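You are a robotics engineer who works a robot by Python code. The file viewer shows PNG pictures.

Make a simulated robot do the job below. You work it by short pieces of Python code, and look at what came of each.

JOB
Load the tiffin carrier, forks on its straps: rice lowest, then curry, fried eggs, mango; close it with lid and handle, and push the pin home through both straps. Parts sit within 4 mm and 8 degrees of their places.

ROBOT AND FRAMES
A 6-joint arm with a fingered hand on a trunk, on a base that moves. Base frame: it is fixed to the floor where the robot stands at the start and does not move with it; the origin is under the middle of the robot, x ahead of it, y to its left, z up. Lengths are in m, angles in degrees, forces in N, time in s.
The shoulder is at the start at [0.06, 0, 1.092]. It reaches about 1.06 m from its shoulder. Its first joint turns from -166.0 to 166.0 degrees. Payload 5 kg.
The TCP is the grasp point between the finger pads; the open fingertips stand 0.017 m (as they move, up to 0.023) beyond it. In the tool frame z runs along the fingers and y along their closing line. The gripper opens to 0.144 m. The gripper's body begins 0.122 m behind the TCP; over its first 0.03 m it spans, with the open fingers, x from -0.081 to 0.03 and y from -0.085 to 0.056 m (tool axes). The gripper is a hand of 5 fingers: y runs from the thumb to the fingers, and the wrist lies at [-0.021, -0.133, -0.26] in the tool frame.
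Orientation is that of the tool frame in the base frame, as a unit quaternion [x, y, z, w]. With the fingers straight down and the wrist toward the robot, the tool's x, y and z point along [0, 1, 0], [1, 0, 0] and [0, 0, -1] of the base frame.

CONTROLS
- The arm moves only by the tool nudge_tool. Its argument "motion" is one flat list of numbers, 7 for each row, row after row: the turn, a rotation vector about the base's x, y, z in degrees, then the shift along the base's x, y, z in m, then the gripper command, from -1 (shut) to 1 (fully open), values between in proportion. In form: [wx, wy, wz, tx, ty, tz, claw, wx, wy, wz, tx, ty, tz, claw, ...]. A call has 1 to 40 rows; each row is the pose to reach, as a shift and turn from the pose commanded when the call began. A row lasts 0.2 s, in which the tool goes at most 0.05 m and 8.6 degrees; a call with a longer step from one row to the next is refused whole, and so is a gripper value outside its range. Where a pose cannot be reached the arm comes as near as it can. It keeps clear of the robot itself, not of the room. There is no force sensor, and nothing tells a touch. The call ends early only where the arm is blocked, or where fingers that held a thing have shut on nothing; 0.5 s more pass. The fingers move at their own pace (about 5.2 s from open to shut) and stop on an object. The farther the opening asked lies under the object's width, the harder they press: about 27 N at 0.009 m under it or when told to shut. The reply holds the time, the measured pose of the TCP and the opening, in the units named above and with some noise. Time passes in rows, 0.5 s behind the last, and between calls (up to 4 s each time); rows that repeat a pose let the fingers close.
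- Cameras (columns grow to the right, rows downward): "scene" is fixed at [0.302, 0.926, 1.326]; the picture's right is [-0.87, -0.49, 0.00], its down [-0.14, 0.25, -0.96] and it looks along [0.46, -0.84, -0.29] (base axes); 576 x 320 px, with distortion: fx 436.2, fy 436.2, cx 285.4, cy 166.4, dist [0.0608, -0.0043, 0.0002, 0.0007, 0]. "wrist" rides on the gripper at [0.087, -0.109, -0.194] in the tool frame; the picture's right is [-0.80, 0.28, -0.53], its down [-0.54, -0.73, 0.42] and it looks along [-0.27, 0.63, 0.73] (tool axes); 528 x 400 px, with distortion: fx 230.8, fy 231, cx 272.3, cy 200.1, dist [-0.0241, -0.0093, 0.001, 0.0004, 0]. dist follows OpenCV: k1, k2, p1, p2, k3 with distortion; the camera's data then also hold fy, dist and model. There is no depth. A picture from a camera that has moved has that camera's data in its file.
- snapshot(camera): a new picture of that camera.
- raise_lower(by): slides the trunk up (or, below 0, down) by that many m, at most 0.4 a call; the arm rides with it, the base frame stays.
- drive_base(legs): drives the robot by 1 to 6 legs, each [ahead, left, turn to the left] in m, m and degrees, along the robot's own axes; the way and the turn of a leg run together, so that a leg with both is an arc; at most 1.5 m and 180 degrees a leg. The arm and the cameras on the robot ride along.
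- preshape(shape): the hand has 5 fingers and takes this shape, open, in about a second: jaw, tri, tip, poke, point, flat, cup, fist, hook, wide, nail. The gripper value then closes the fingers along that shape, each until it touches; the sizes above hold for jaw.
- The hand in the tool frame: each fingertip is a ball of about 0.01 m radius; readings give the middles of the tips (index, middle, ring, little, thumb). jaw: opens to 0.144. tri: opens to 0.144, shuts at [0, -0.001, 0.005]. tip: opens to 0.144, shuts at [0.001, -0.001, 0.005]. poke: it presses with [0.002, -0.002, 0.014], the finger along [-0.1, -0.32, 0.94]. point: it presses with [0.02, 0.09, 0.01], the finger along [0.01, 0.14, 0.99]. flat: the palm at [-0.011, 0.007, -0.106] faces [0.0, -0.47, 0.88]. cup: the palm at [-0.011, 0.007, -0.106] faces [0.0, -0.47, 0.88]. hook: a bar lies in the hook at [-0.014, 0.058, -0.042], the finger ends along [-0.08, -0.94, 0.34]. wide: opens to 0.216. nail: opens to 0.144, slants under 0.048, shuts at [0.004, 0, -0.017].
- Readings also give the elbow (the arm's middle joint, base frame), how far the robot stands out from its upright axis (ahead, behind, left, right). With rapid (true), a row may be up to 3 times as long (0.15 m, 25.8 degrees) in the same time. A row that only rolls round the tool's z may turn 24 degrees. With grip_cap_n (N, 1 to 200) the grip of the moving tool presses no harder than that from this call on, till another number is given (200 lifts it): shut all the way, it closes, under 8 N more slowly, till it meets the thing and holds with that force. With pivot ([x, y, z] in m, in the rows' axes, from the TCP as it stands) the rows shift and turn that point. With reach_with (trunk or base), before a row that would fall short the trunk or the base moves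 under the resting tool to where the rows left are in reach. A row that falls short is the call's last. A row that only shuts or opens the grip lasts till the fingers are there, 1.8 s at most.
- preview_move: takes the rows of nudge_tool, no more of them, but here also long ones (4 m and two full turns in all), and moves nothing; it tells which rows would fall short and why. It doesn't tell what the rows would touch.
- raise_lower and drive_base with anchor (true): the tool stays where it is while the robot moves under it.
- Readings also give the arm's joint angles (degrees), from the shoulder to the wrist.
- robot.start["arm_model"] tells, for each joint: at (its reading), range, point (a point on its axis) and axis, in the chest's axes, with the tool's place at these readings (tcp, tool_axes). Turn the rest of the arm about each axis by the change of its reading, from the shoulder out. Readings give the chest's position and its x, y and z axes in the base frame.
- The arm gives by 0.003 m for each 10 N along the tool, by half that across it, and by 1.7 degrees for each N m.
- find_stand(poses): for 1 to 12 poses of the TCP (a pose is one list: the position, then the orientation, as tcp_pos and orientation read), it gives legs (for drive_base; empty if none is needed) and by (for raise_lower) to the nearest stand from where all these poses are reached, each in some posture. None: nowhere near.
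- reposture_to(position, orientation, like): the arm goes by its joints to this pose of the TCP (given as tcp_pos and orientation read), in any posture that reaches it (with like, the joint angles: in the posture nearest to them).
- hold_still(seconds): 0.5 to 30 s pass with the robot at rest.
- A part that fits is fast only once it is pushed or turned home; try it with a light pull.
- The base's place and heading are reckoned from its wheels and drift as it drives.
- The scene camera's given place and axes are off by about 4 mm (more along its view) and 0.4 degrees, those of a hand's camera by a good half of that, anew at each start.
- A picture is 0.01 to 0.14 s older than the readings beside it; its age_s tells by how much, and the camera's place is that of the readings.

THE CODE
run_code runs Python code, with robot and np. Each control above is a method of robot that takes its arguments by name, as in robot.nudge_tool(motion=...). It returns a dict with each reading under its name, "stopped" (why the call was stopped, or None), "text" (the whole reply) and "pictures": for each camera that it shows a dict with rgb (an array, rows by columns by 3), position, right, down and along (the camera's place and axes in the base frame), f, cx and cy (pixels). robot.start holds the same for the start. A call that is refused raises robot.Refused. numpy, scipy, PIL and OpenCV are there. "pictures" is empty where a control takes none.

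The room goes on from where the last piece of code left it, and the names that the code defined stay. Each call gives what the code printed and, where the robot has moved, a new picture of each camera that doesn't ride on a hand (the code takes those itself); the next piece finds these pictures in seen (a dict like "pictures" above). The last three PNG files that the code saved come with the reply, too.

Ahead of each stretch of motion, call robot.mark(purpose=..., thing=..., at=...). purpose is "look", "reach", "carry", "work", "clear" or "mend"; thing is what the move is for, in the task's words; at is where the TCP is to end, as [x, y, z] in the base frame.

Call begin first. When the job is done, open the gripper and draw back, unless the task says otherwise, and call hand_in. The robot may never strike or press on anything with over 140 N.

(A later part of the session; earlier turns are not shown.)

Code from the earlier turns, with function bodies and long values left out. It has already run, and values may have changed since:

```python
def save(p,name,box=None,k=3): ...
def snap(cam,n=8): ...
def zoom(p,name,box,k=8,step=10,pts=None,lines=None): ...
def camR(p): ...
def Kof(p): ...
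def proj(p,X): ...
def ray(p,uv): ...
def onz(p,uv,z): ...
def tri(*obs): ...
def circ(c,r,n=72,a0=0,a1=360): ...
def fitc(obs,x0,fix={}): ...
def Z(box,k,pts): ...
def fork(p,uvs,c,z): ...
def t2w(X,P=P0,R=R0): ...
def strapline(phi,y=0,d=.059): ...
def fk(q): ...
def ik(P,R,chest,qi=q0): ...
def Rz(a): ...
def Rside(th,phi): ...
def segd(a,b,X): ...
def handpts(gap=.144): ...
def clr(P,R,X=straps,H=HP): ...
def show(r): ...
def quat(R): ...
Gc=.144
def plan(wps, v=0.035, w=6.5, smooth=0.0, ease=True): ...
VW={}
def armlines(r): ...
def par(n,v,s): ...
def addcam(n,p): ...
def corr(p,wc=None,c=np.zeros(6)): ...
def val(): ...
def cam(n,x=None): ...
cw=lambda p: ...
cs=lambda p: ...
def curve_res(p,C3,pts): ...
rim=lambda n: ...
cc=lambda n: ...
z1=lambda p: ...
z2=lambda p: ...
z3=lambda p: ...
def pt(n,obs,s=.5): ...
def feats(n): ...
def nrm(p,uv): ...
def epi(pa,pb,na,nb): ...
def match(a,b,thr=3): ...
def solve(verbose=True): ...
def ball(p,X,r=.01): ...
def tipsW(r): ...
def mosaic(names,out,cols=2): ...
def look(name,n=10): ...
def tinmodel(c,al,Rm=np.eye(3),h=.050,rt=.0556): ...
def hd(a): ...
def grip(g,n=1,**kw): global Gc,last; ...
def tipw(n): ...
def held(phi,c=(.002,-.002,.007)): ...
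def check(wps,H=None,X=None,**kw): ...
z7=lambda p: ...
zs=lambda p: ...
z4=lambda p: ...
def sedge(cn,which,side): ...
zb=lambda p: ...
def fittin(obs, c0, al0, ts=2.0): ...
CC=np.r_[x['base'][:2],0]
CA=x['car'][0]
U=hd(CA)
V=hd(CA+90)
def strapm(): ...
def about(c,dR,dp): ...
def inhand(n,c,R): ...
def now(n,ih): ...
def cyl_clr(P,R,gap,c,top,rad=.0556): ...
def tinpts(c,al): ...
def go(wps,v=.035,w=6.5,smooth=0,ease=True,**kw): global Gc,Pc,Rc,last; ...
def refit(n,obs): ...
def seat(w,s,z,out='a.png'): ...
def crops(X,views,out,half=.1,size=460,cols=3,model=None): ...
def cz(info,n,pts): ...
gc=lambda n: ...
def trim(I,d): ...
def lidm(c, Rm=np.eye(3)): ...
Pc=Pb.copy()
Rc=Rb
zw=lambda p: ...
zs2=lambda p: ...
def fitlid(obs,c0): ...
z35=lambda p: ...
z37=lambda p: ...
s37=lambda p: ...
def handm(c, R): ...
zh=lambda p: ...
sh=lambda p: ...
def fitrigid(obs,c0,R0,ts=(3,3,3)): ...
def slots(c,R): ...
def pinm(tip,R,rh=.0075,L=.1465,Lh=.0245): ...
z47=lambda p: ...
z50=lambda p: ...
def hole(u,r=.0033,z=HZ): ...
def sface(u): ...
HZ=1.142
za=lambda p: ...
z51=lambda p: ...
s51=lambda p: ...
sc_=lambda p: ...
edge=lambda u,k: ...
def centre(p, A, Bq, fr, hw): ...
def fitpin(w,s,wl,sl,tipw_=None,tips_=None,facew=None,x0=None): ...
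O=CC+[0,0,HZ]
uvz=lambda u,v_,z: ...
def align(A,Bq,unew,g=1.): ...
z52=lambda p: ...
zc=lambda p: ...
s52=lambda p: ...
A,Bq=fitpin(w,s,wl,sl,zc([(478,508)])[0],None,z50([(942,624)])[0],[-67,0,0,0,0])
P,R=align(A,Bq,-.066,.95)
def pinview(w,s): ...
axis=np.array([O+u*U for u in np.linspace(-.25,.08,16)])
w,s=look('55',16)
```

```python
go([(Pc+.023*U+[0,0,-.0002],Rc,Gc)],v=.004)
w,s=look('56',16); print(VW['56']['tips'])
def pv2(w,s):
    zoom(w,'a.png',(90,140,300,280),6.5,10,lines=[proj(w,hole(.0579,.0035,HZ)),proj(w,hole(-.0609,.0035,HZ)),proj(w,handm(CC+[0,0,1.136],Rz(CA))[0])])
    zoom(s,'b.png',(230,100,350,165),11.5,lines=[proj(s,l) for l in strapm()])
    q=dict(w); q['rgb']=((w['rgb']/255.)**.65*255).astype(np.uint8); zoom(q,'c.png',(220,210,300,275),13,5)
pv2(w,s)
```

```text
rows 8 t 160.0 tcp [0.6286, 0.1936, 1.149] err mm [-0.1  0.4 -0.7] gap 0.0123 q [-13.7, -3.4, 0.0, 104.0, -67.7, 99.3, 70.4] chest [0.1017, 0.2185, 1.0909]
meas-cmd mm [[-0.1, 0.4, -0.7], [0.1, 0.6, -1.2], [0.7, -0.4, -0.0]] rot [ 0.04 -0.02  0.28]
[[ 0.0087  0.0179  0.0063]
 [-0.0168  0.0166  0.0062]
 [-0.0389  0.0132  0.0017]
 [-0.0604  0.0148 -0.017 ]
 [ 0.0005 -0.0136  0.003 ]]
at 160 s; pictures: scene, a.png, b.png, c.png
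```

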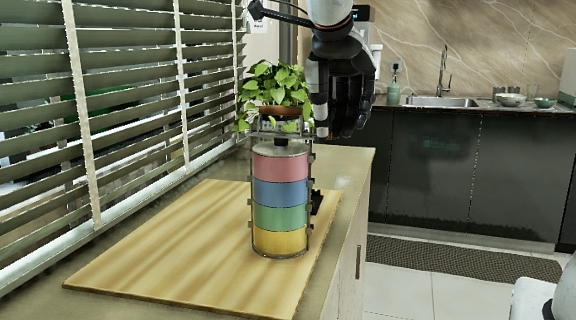

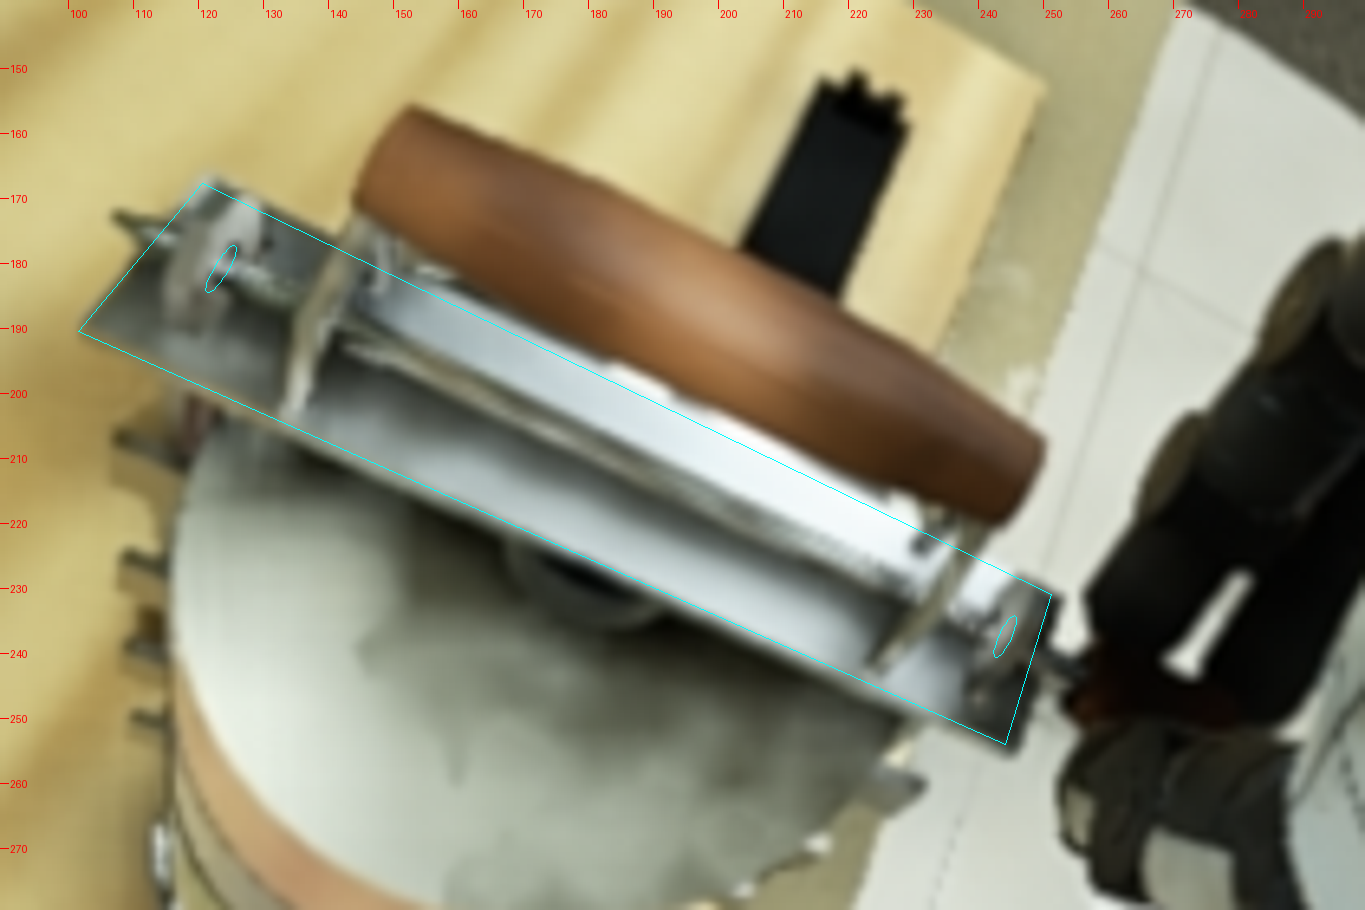

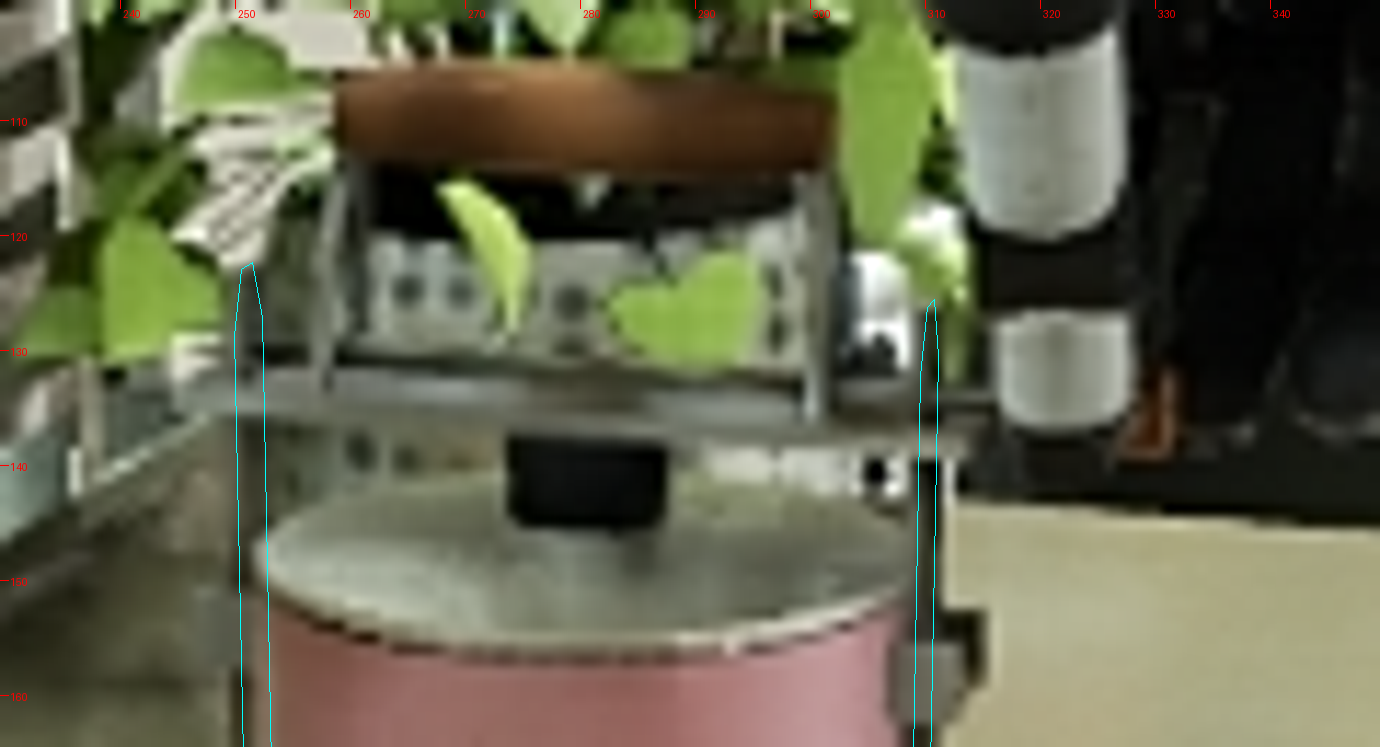

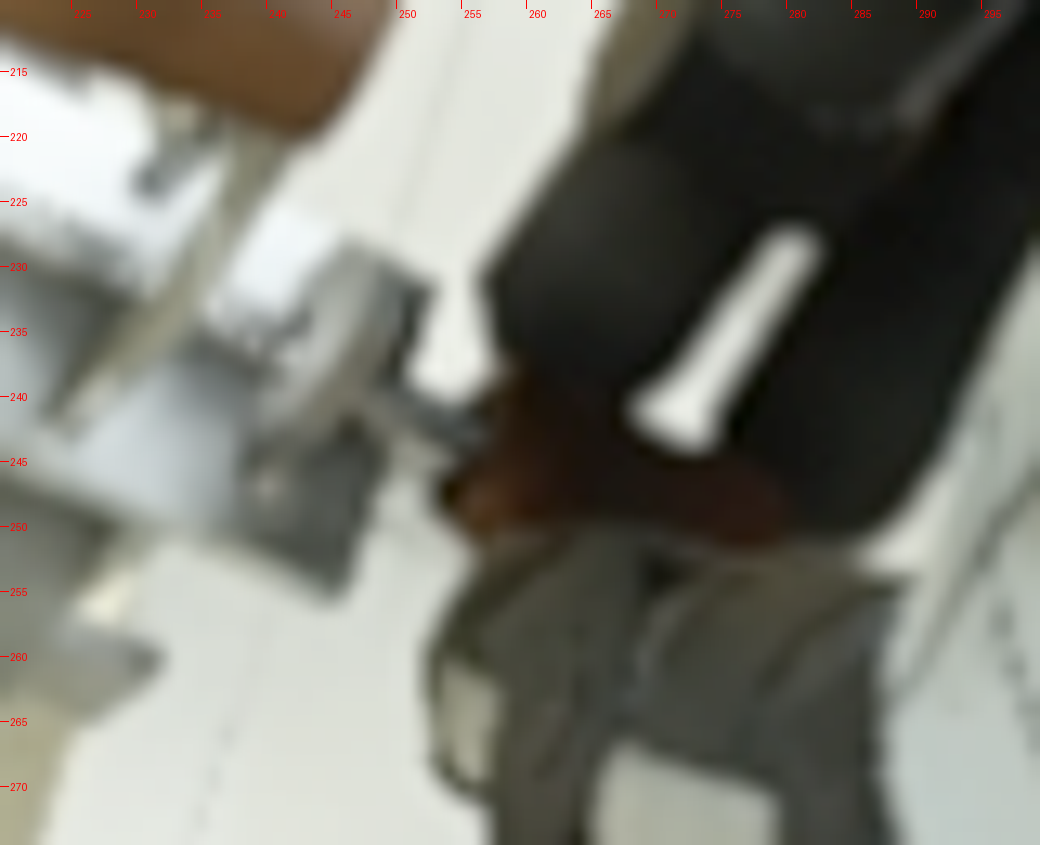

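```python
def along(w,uv,z=HZ,v_=0):
    us=np.linspace(-.13,.11,2401); Pn=proj(w,CC+[0,0,z]+v_*V+np.outer(us,U)); return round(us[np.argmin(((Pn-uv)**2).sum(1))]*1000,1)
z56=lambda p:Z((90,140),6.5,p)[0]
print('tip',along(w,z56([(110,213)])),'face',along(w,z50([(942,624)])[0]),'plate near',along(w,z56([(1014,750)]),1.136,.0135),'plate far',along(w,z56([(79,331)]),1.136,.0135))
go([(Pc+.0062*U,Rc,Gc)],v=.002)
w,s=look('57',16); print(VW['57']['tips']); pv2(w,s)
```

```text
tip 72.5 face -75.5 plate near -69.7 plate far 68.2
rows 6 t 161.3 tcp [0.6346, 0.1956, 1.1509] err mm [-0.1  0.8  1.2] gap 0.0123 q [-13.7, -2.5, 0.0, 102.9, -67.8, 99.5, 70.2] chest [0.1017, 0.2185, 1.0909]
meas-cmd mm [[-0.1, 0.8, 1.2], [-0.2, -0.1, -0.4], [0.3, -0.8, 1.1]] rot [-0.04  0.08  0.27]
[[ 0.0087  0.0179  0.0063]
 [-0.0168  0.0166  0.0062]
 [-0.0389  0.0132  0.0017]
 [-0.0604  0.0148 -0.017 ]
 [ 0.0005 -0.0136  0.003 ]]
at 161 s; pictures: scene, a.png, b.png, c.png
```

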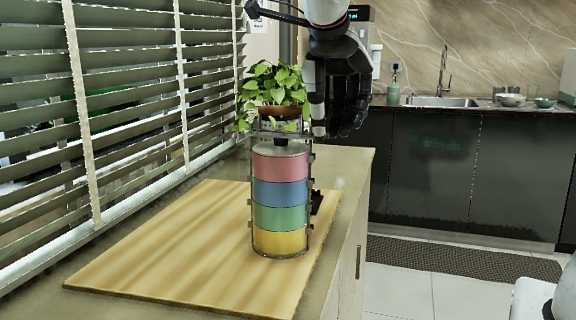

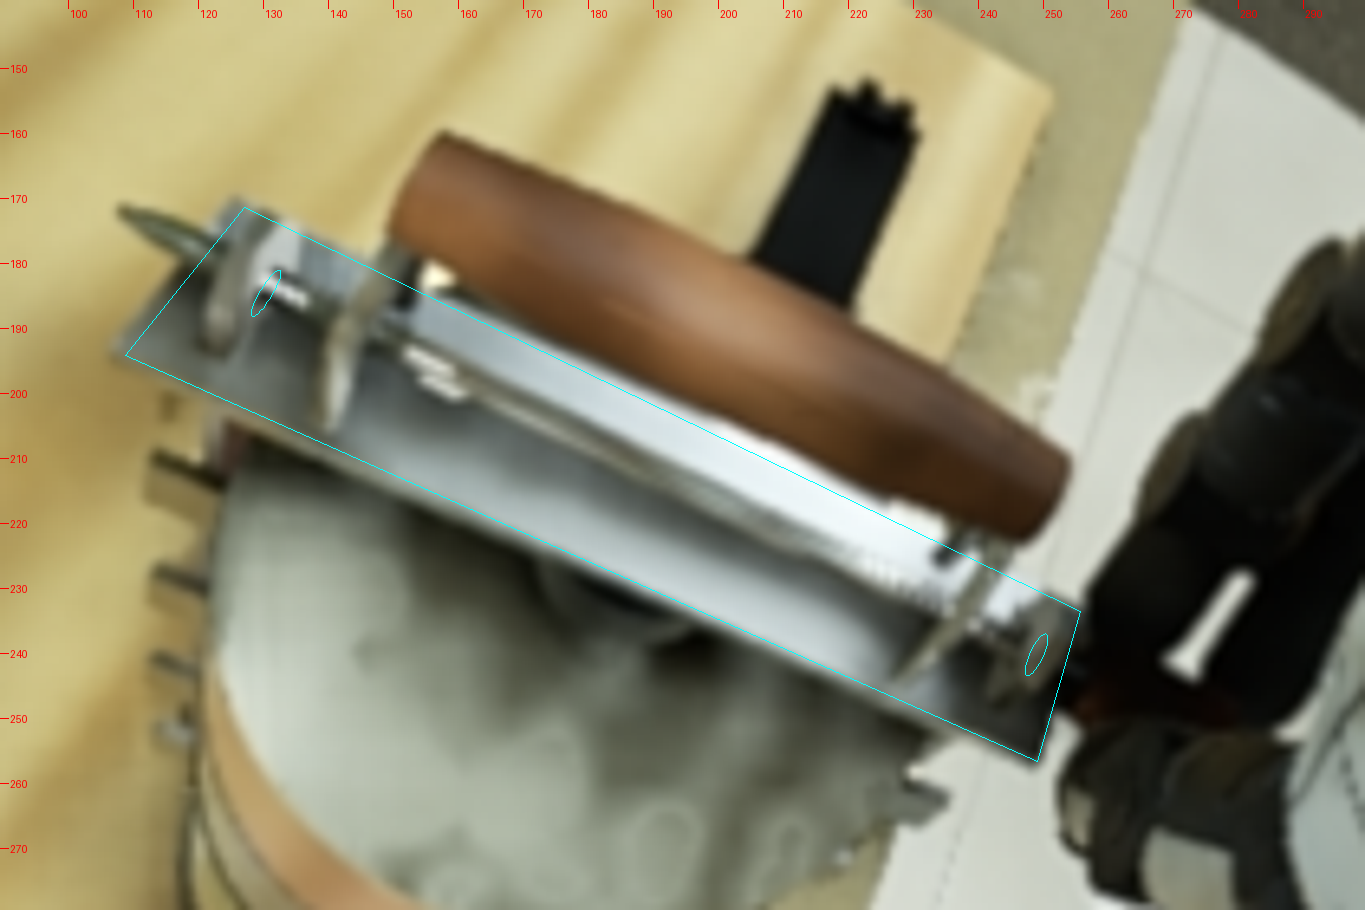

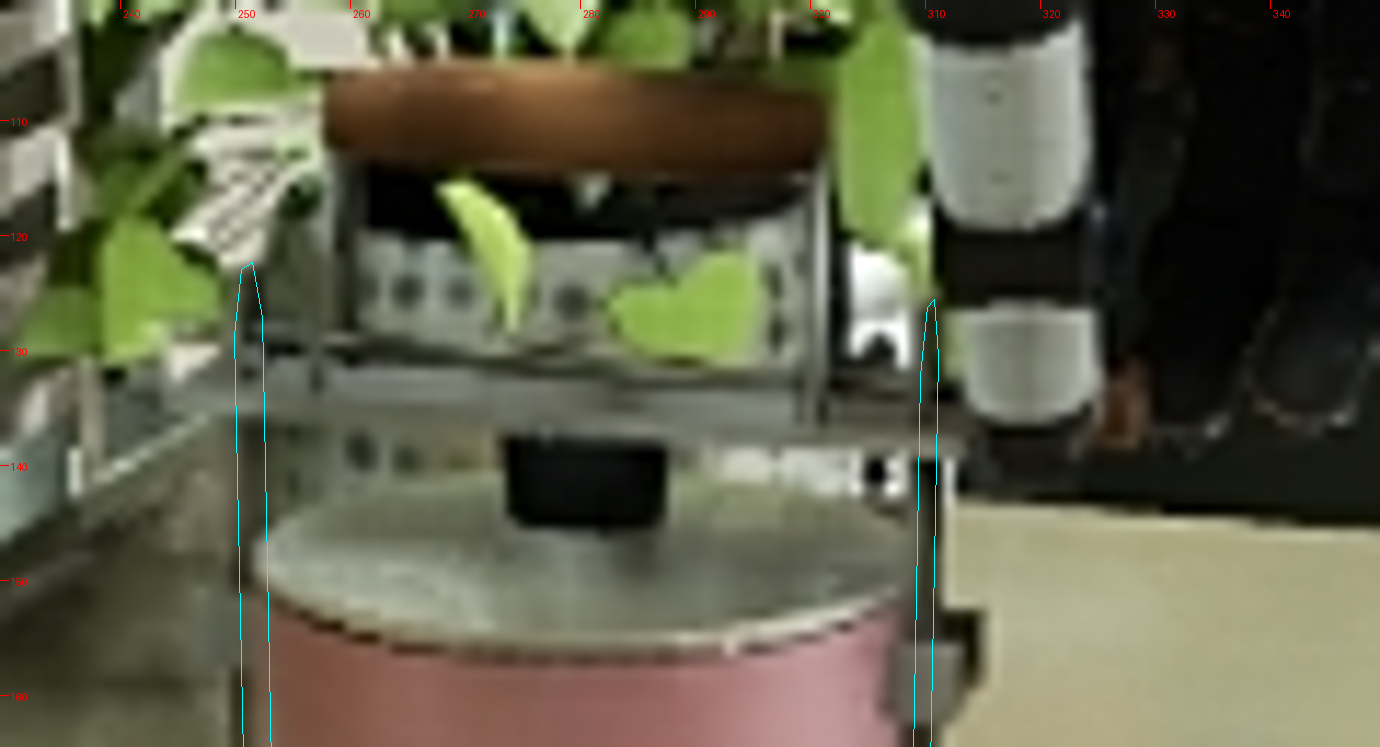

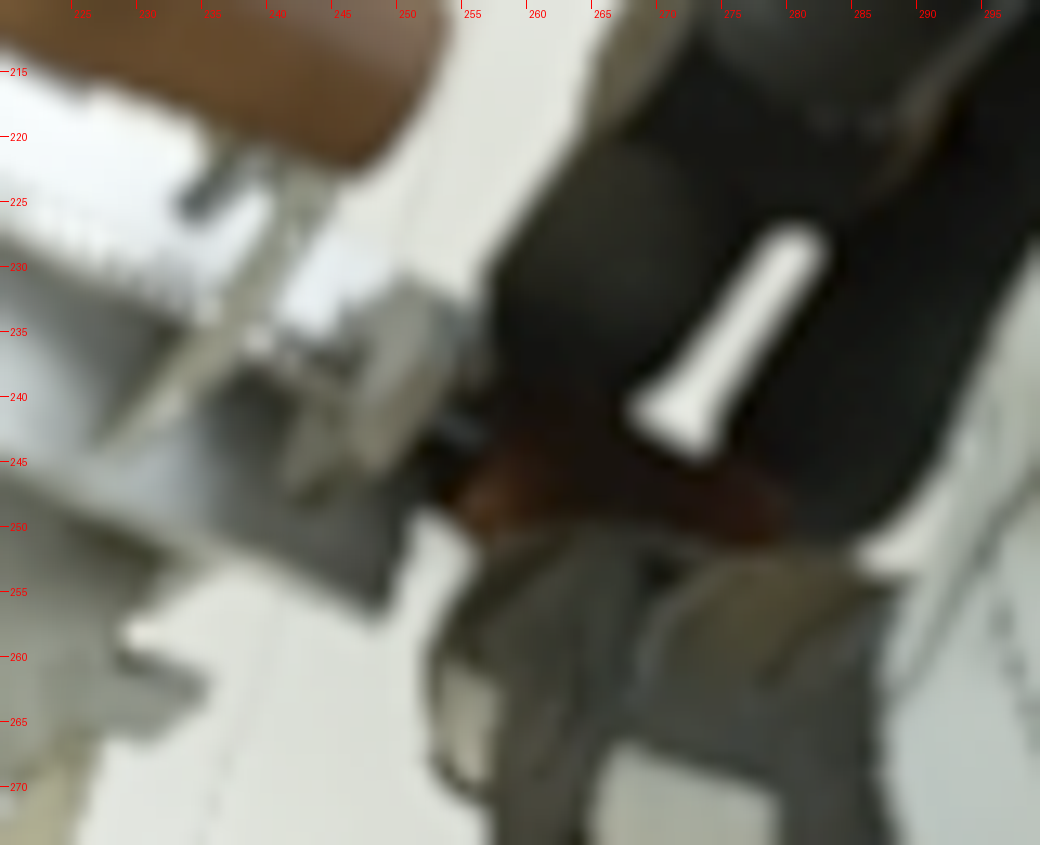

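```python
print('tip',along(w,z56([(116,208)])),'face',along(w,z50([(942,624)])[0]),'plate near',along(w,z56([(1036,760)]),1.136,.0135),'plate far',along(w,z56([(112,348)]),1.136,.0135))
P=Pc-.06*U+[0,0,.02]
robot.mark(purpose='clear',thing='pin',at=P.tolist())
go([(Pc+[0,0,-.0005],Rc,.034),(Pc+[0,0,-.0005],Rc,.04),(P,Rc,.055)],v=.02)
w,s=look('58',16)
zoom(w,'a.png',(30,110,260,290),6,10)
zoom(s,'b.png',(230,100,350,165),11.5)
zoom(w,'c.png',(165,200,235,260),15,5)
```

```text
tip 78.2 face -69.7 plate near -67.9 plate far 70.0
rows 12 t 165.2 tcp [0.5752, 0.1787, 1.1692] err mm [-1.5 -0.8 -0.5] gap 0.0544 q [-13.5, -12.5, 0.0, 110.2, -68.8, 102.2, 67.2] chest [0.1015, 0.2184, 1.0909]
meas-cmd mm [[-1.5, -0.8, -0.5], [-1.2, -0.5, -0.9], [-0.5, -0.8, -0.8]] rot [ 0.04 -0.1   0.33]
at 165 s; pictures: scene, a.png, b.png, c.png
```

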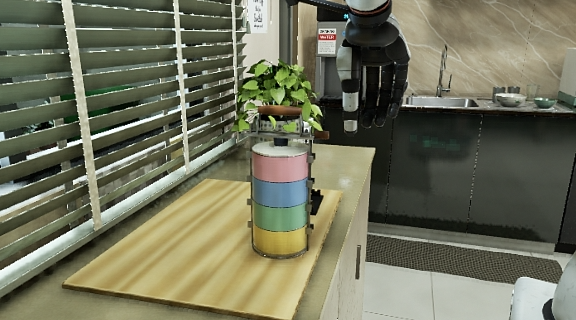

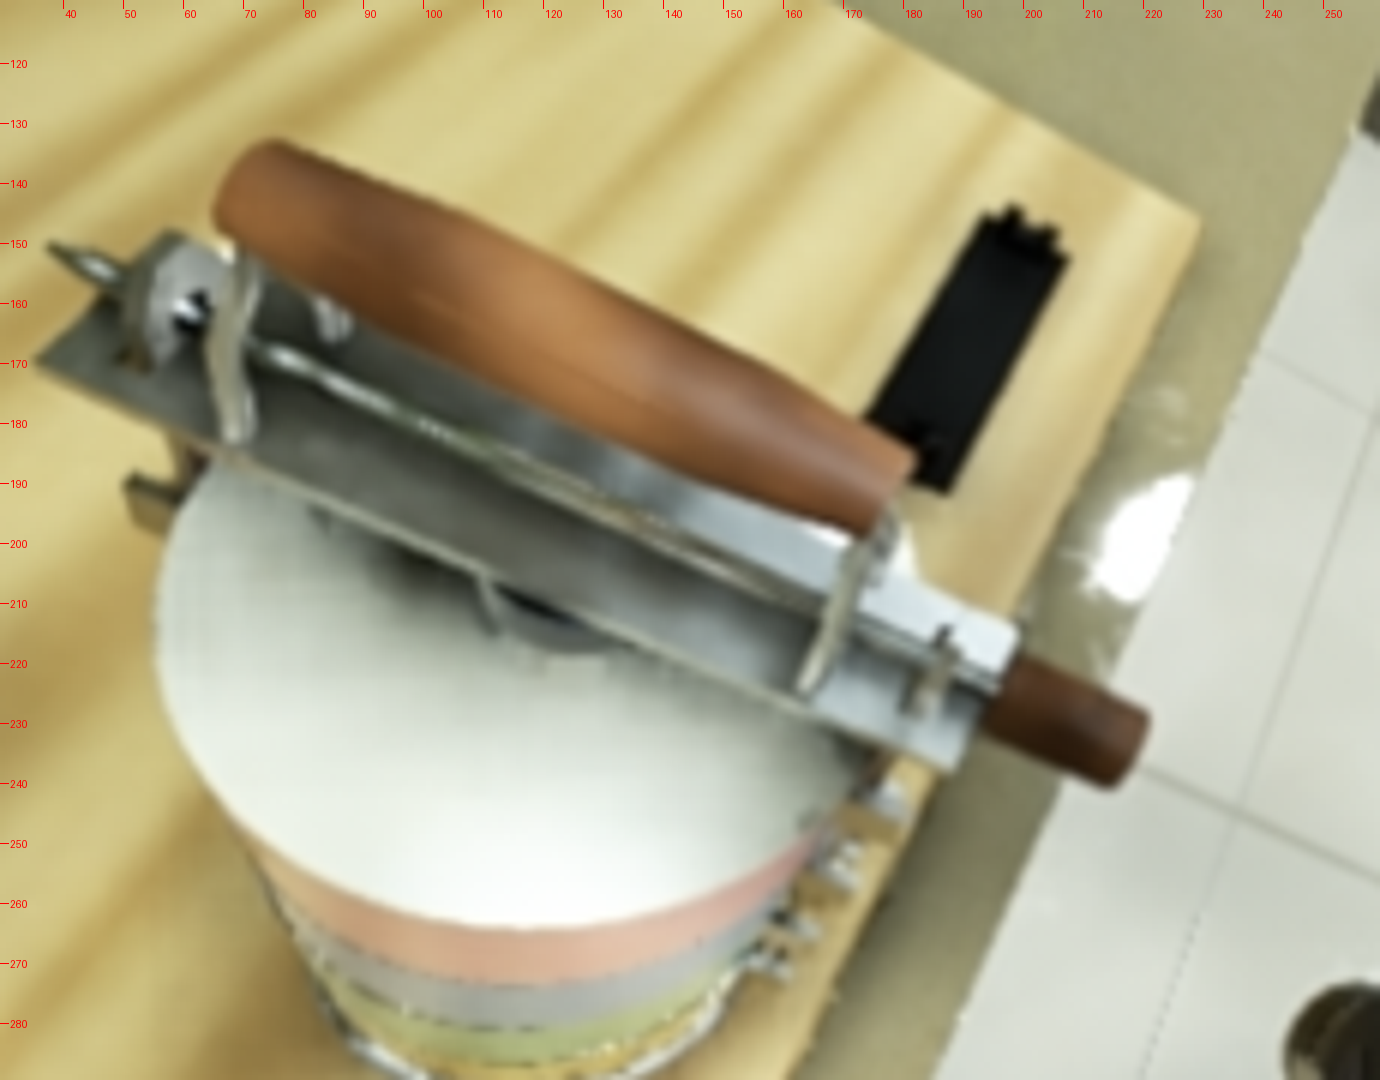

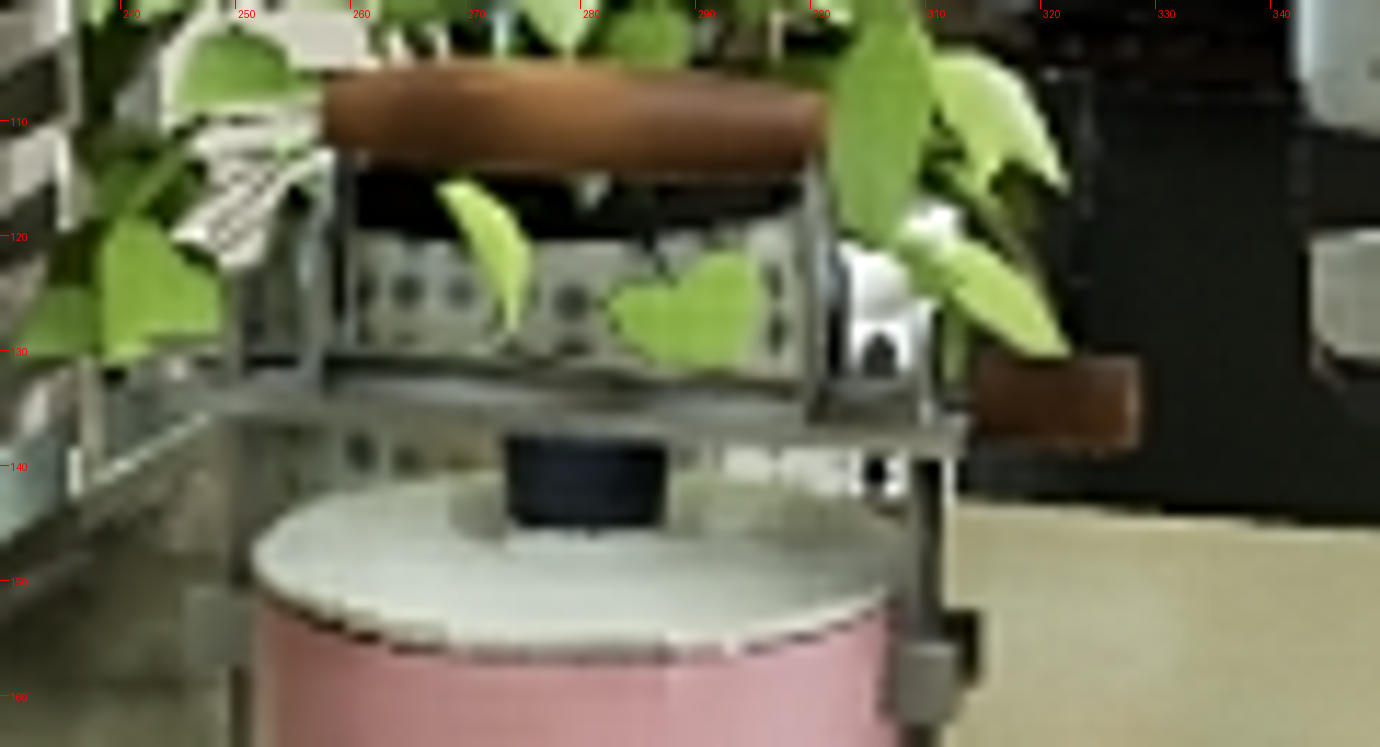

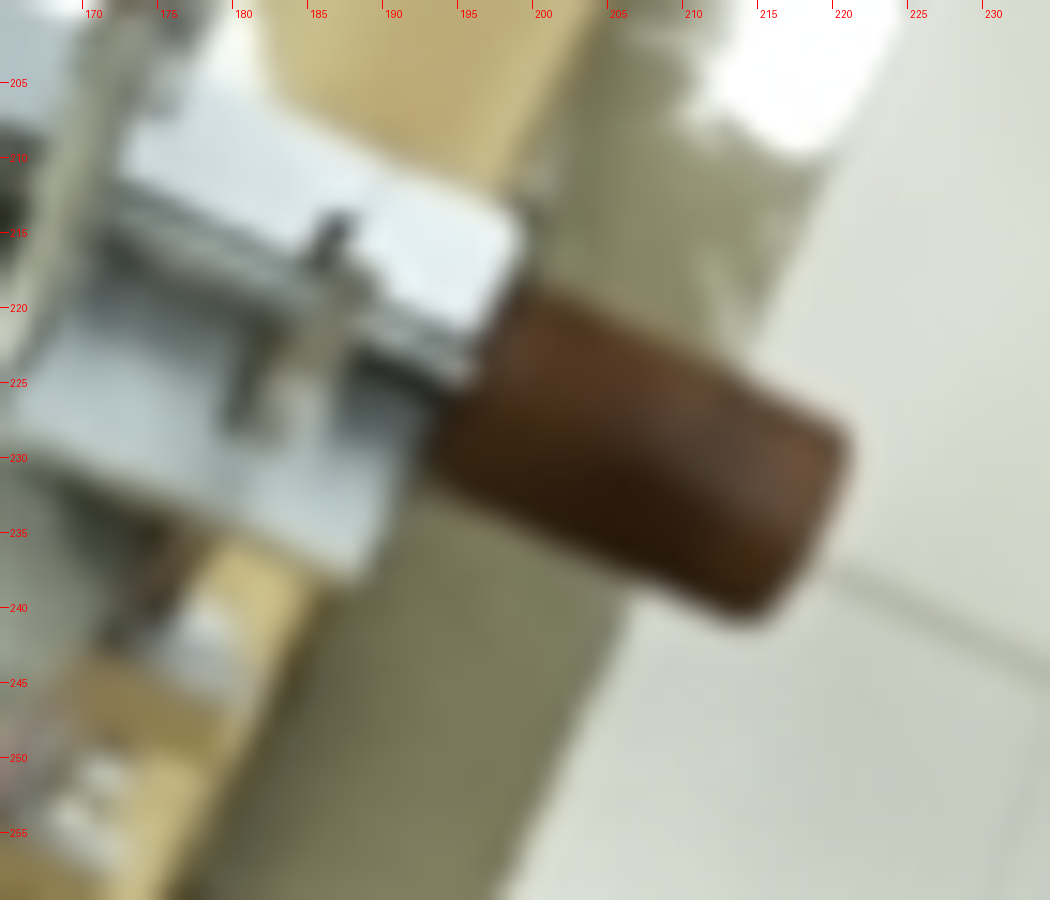

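```python
P=np.array(Pc)-.07*np.array(U)+np.array([0,0,.05])
robot.mark(purpose='clear',thing='pin',at=P.tolist())
r=go([(P,Rc,.10)])
w,s=look('59')
from PIL import Image
Image.fromarray(np.asarray(s['rgb']).astype('uint8')).resize((1728,960),Image.LANCZOS).save('a.png')
Image.fromarray(np.asarray(w['rgb']).astype('uint8')).resize((1320,1000),Image.LANCZOS).save('b.png')
print(Pc,Gc)
```

```text
rows 11 t 168.1 tcp [0.5091, 0.1609, 1.2191] err mm [ 0.1 -0.8 -0.6] gap 0.1006 q [-13.0, -23.3, 0.0, 112.1, -73.3, 111.8, 56.8] chest [0.1012, 0.2183, 1.0909]
meas-cmd mm [[0.1, -0.8, -0.6], [-0.5, 0.0, -0.5], [0.9, -1.5, -0.2]] rot [ 0.03 -0.07  0.32]
[0.509  0.1617 1.2197] 0.1
at 168 s; pictures: scene, a.png, b.png
```

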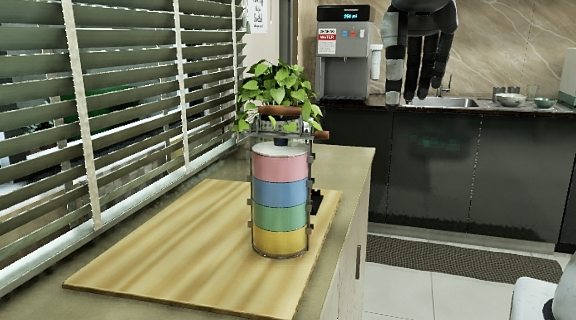

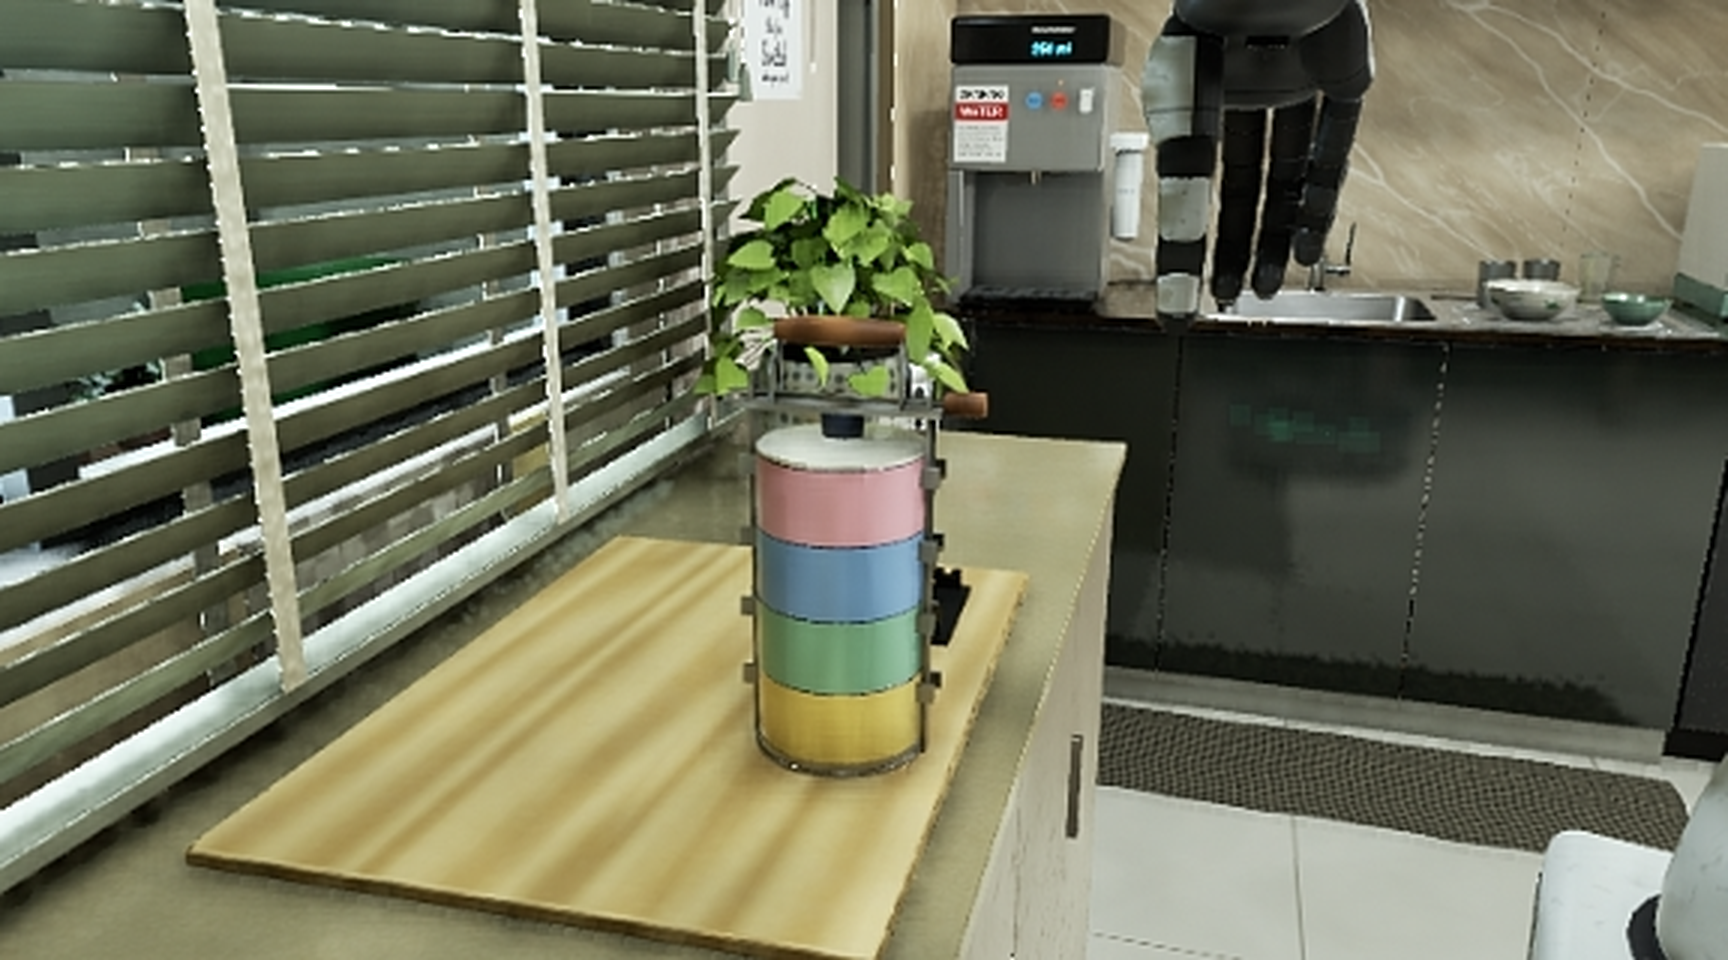

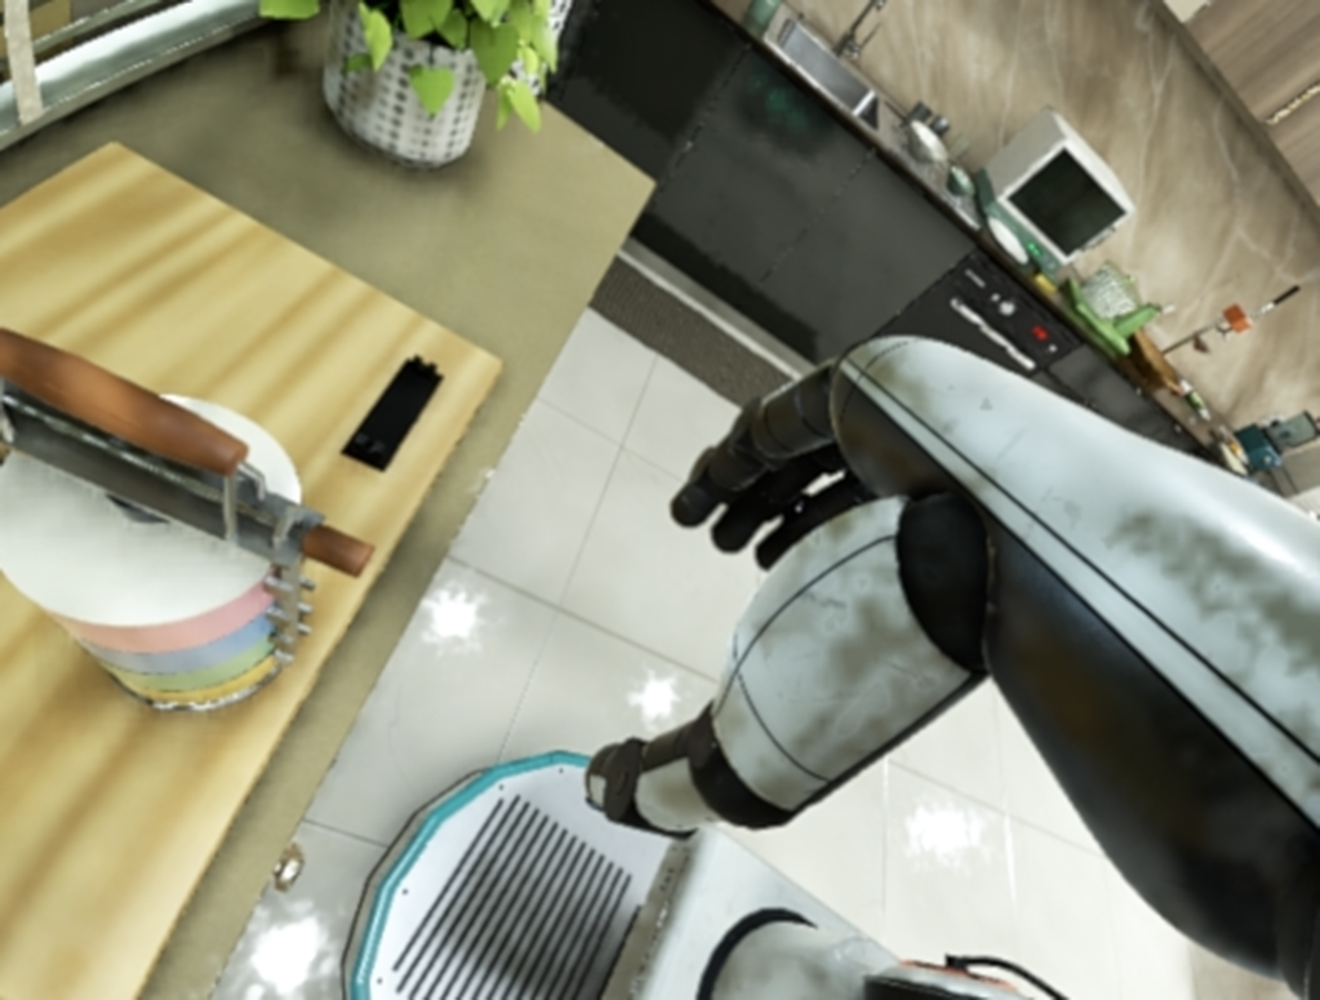

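Request:
hand_in()

```text
Handed in.
```

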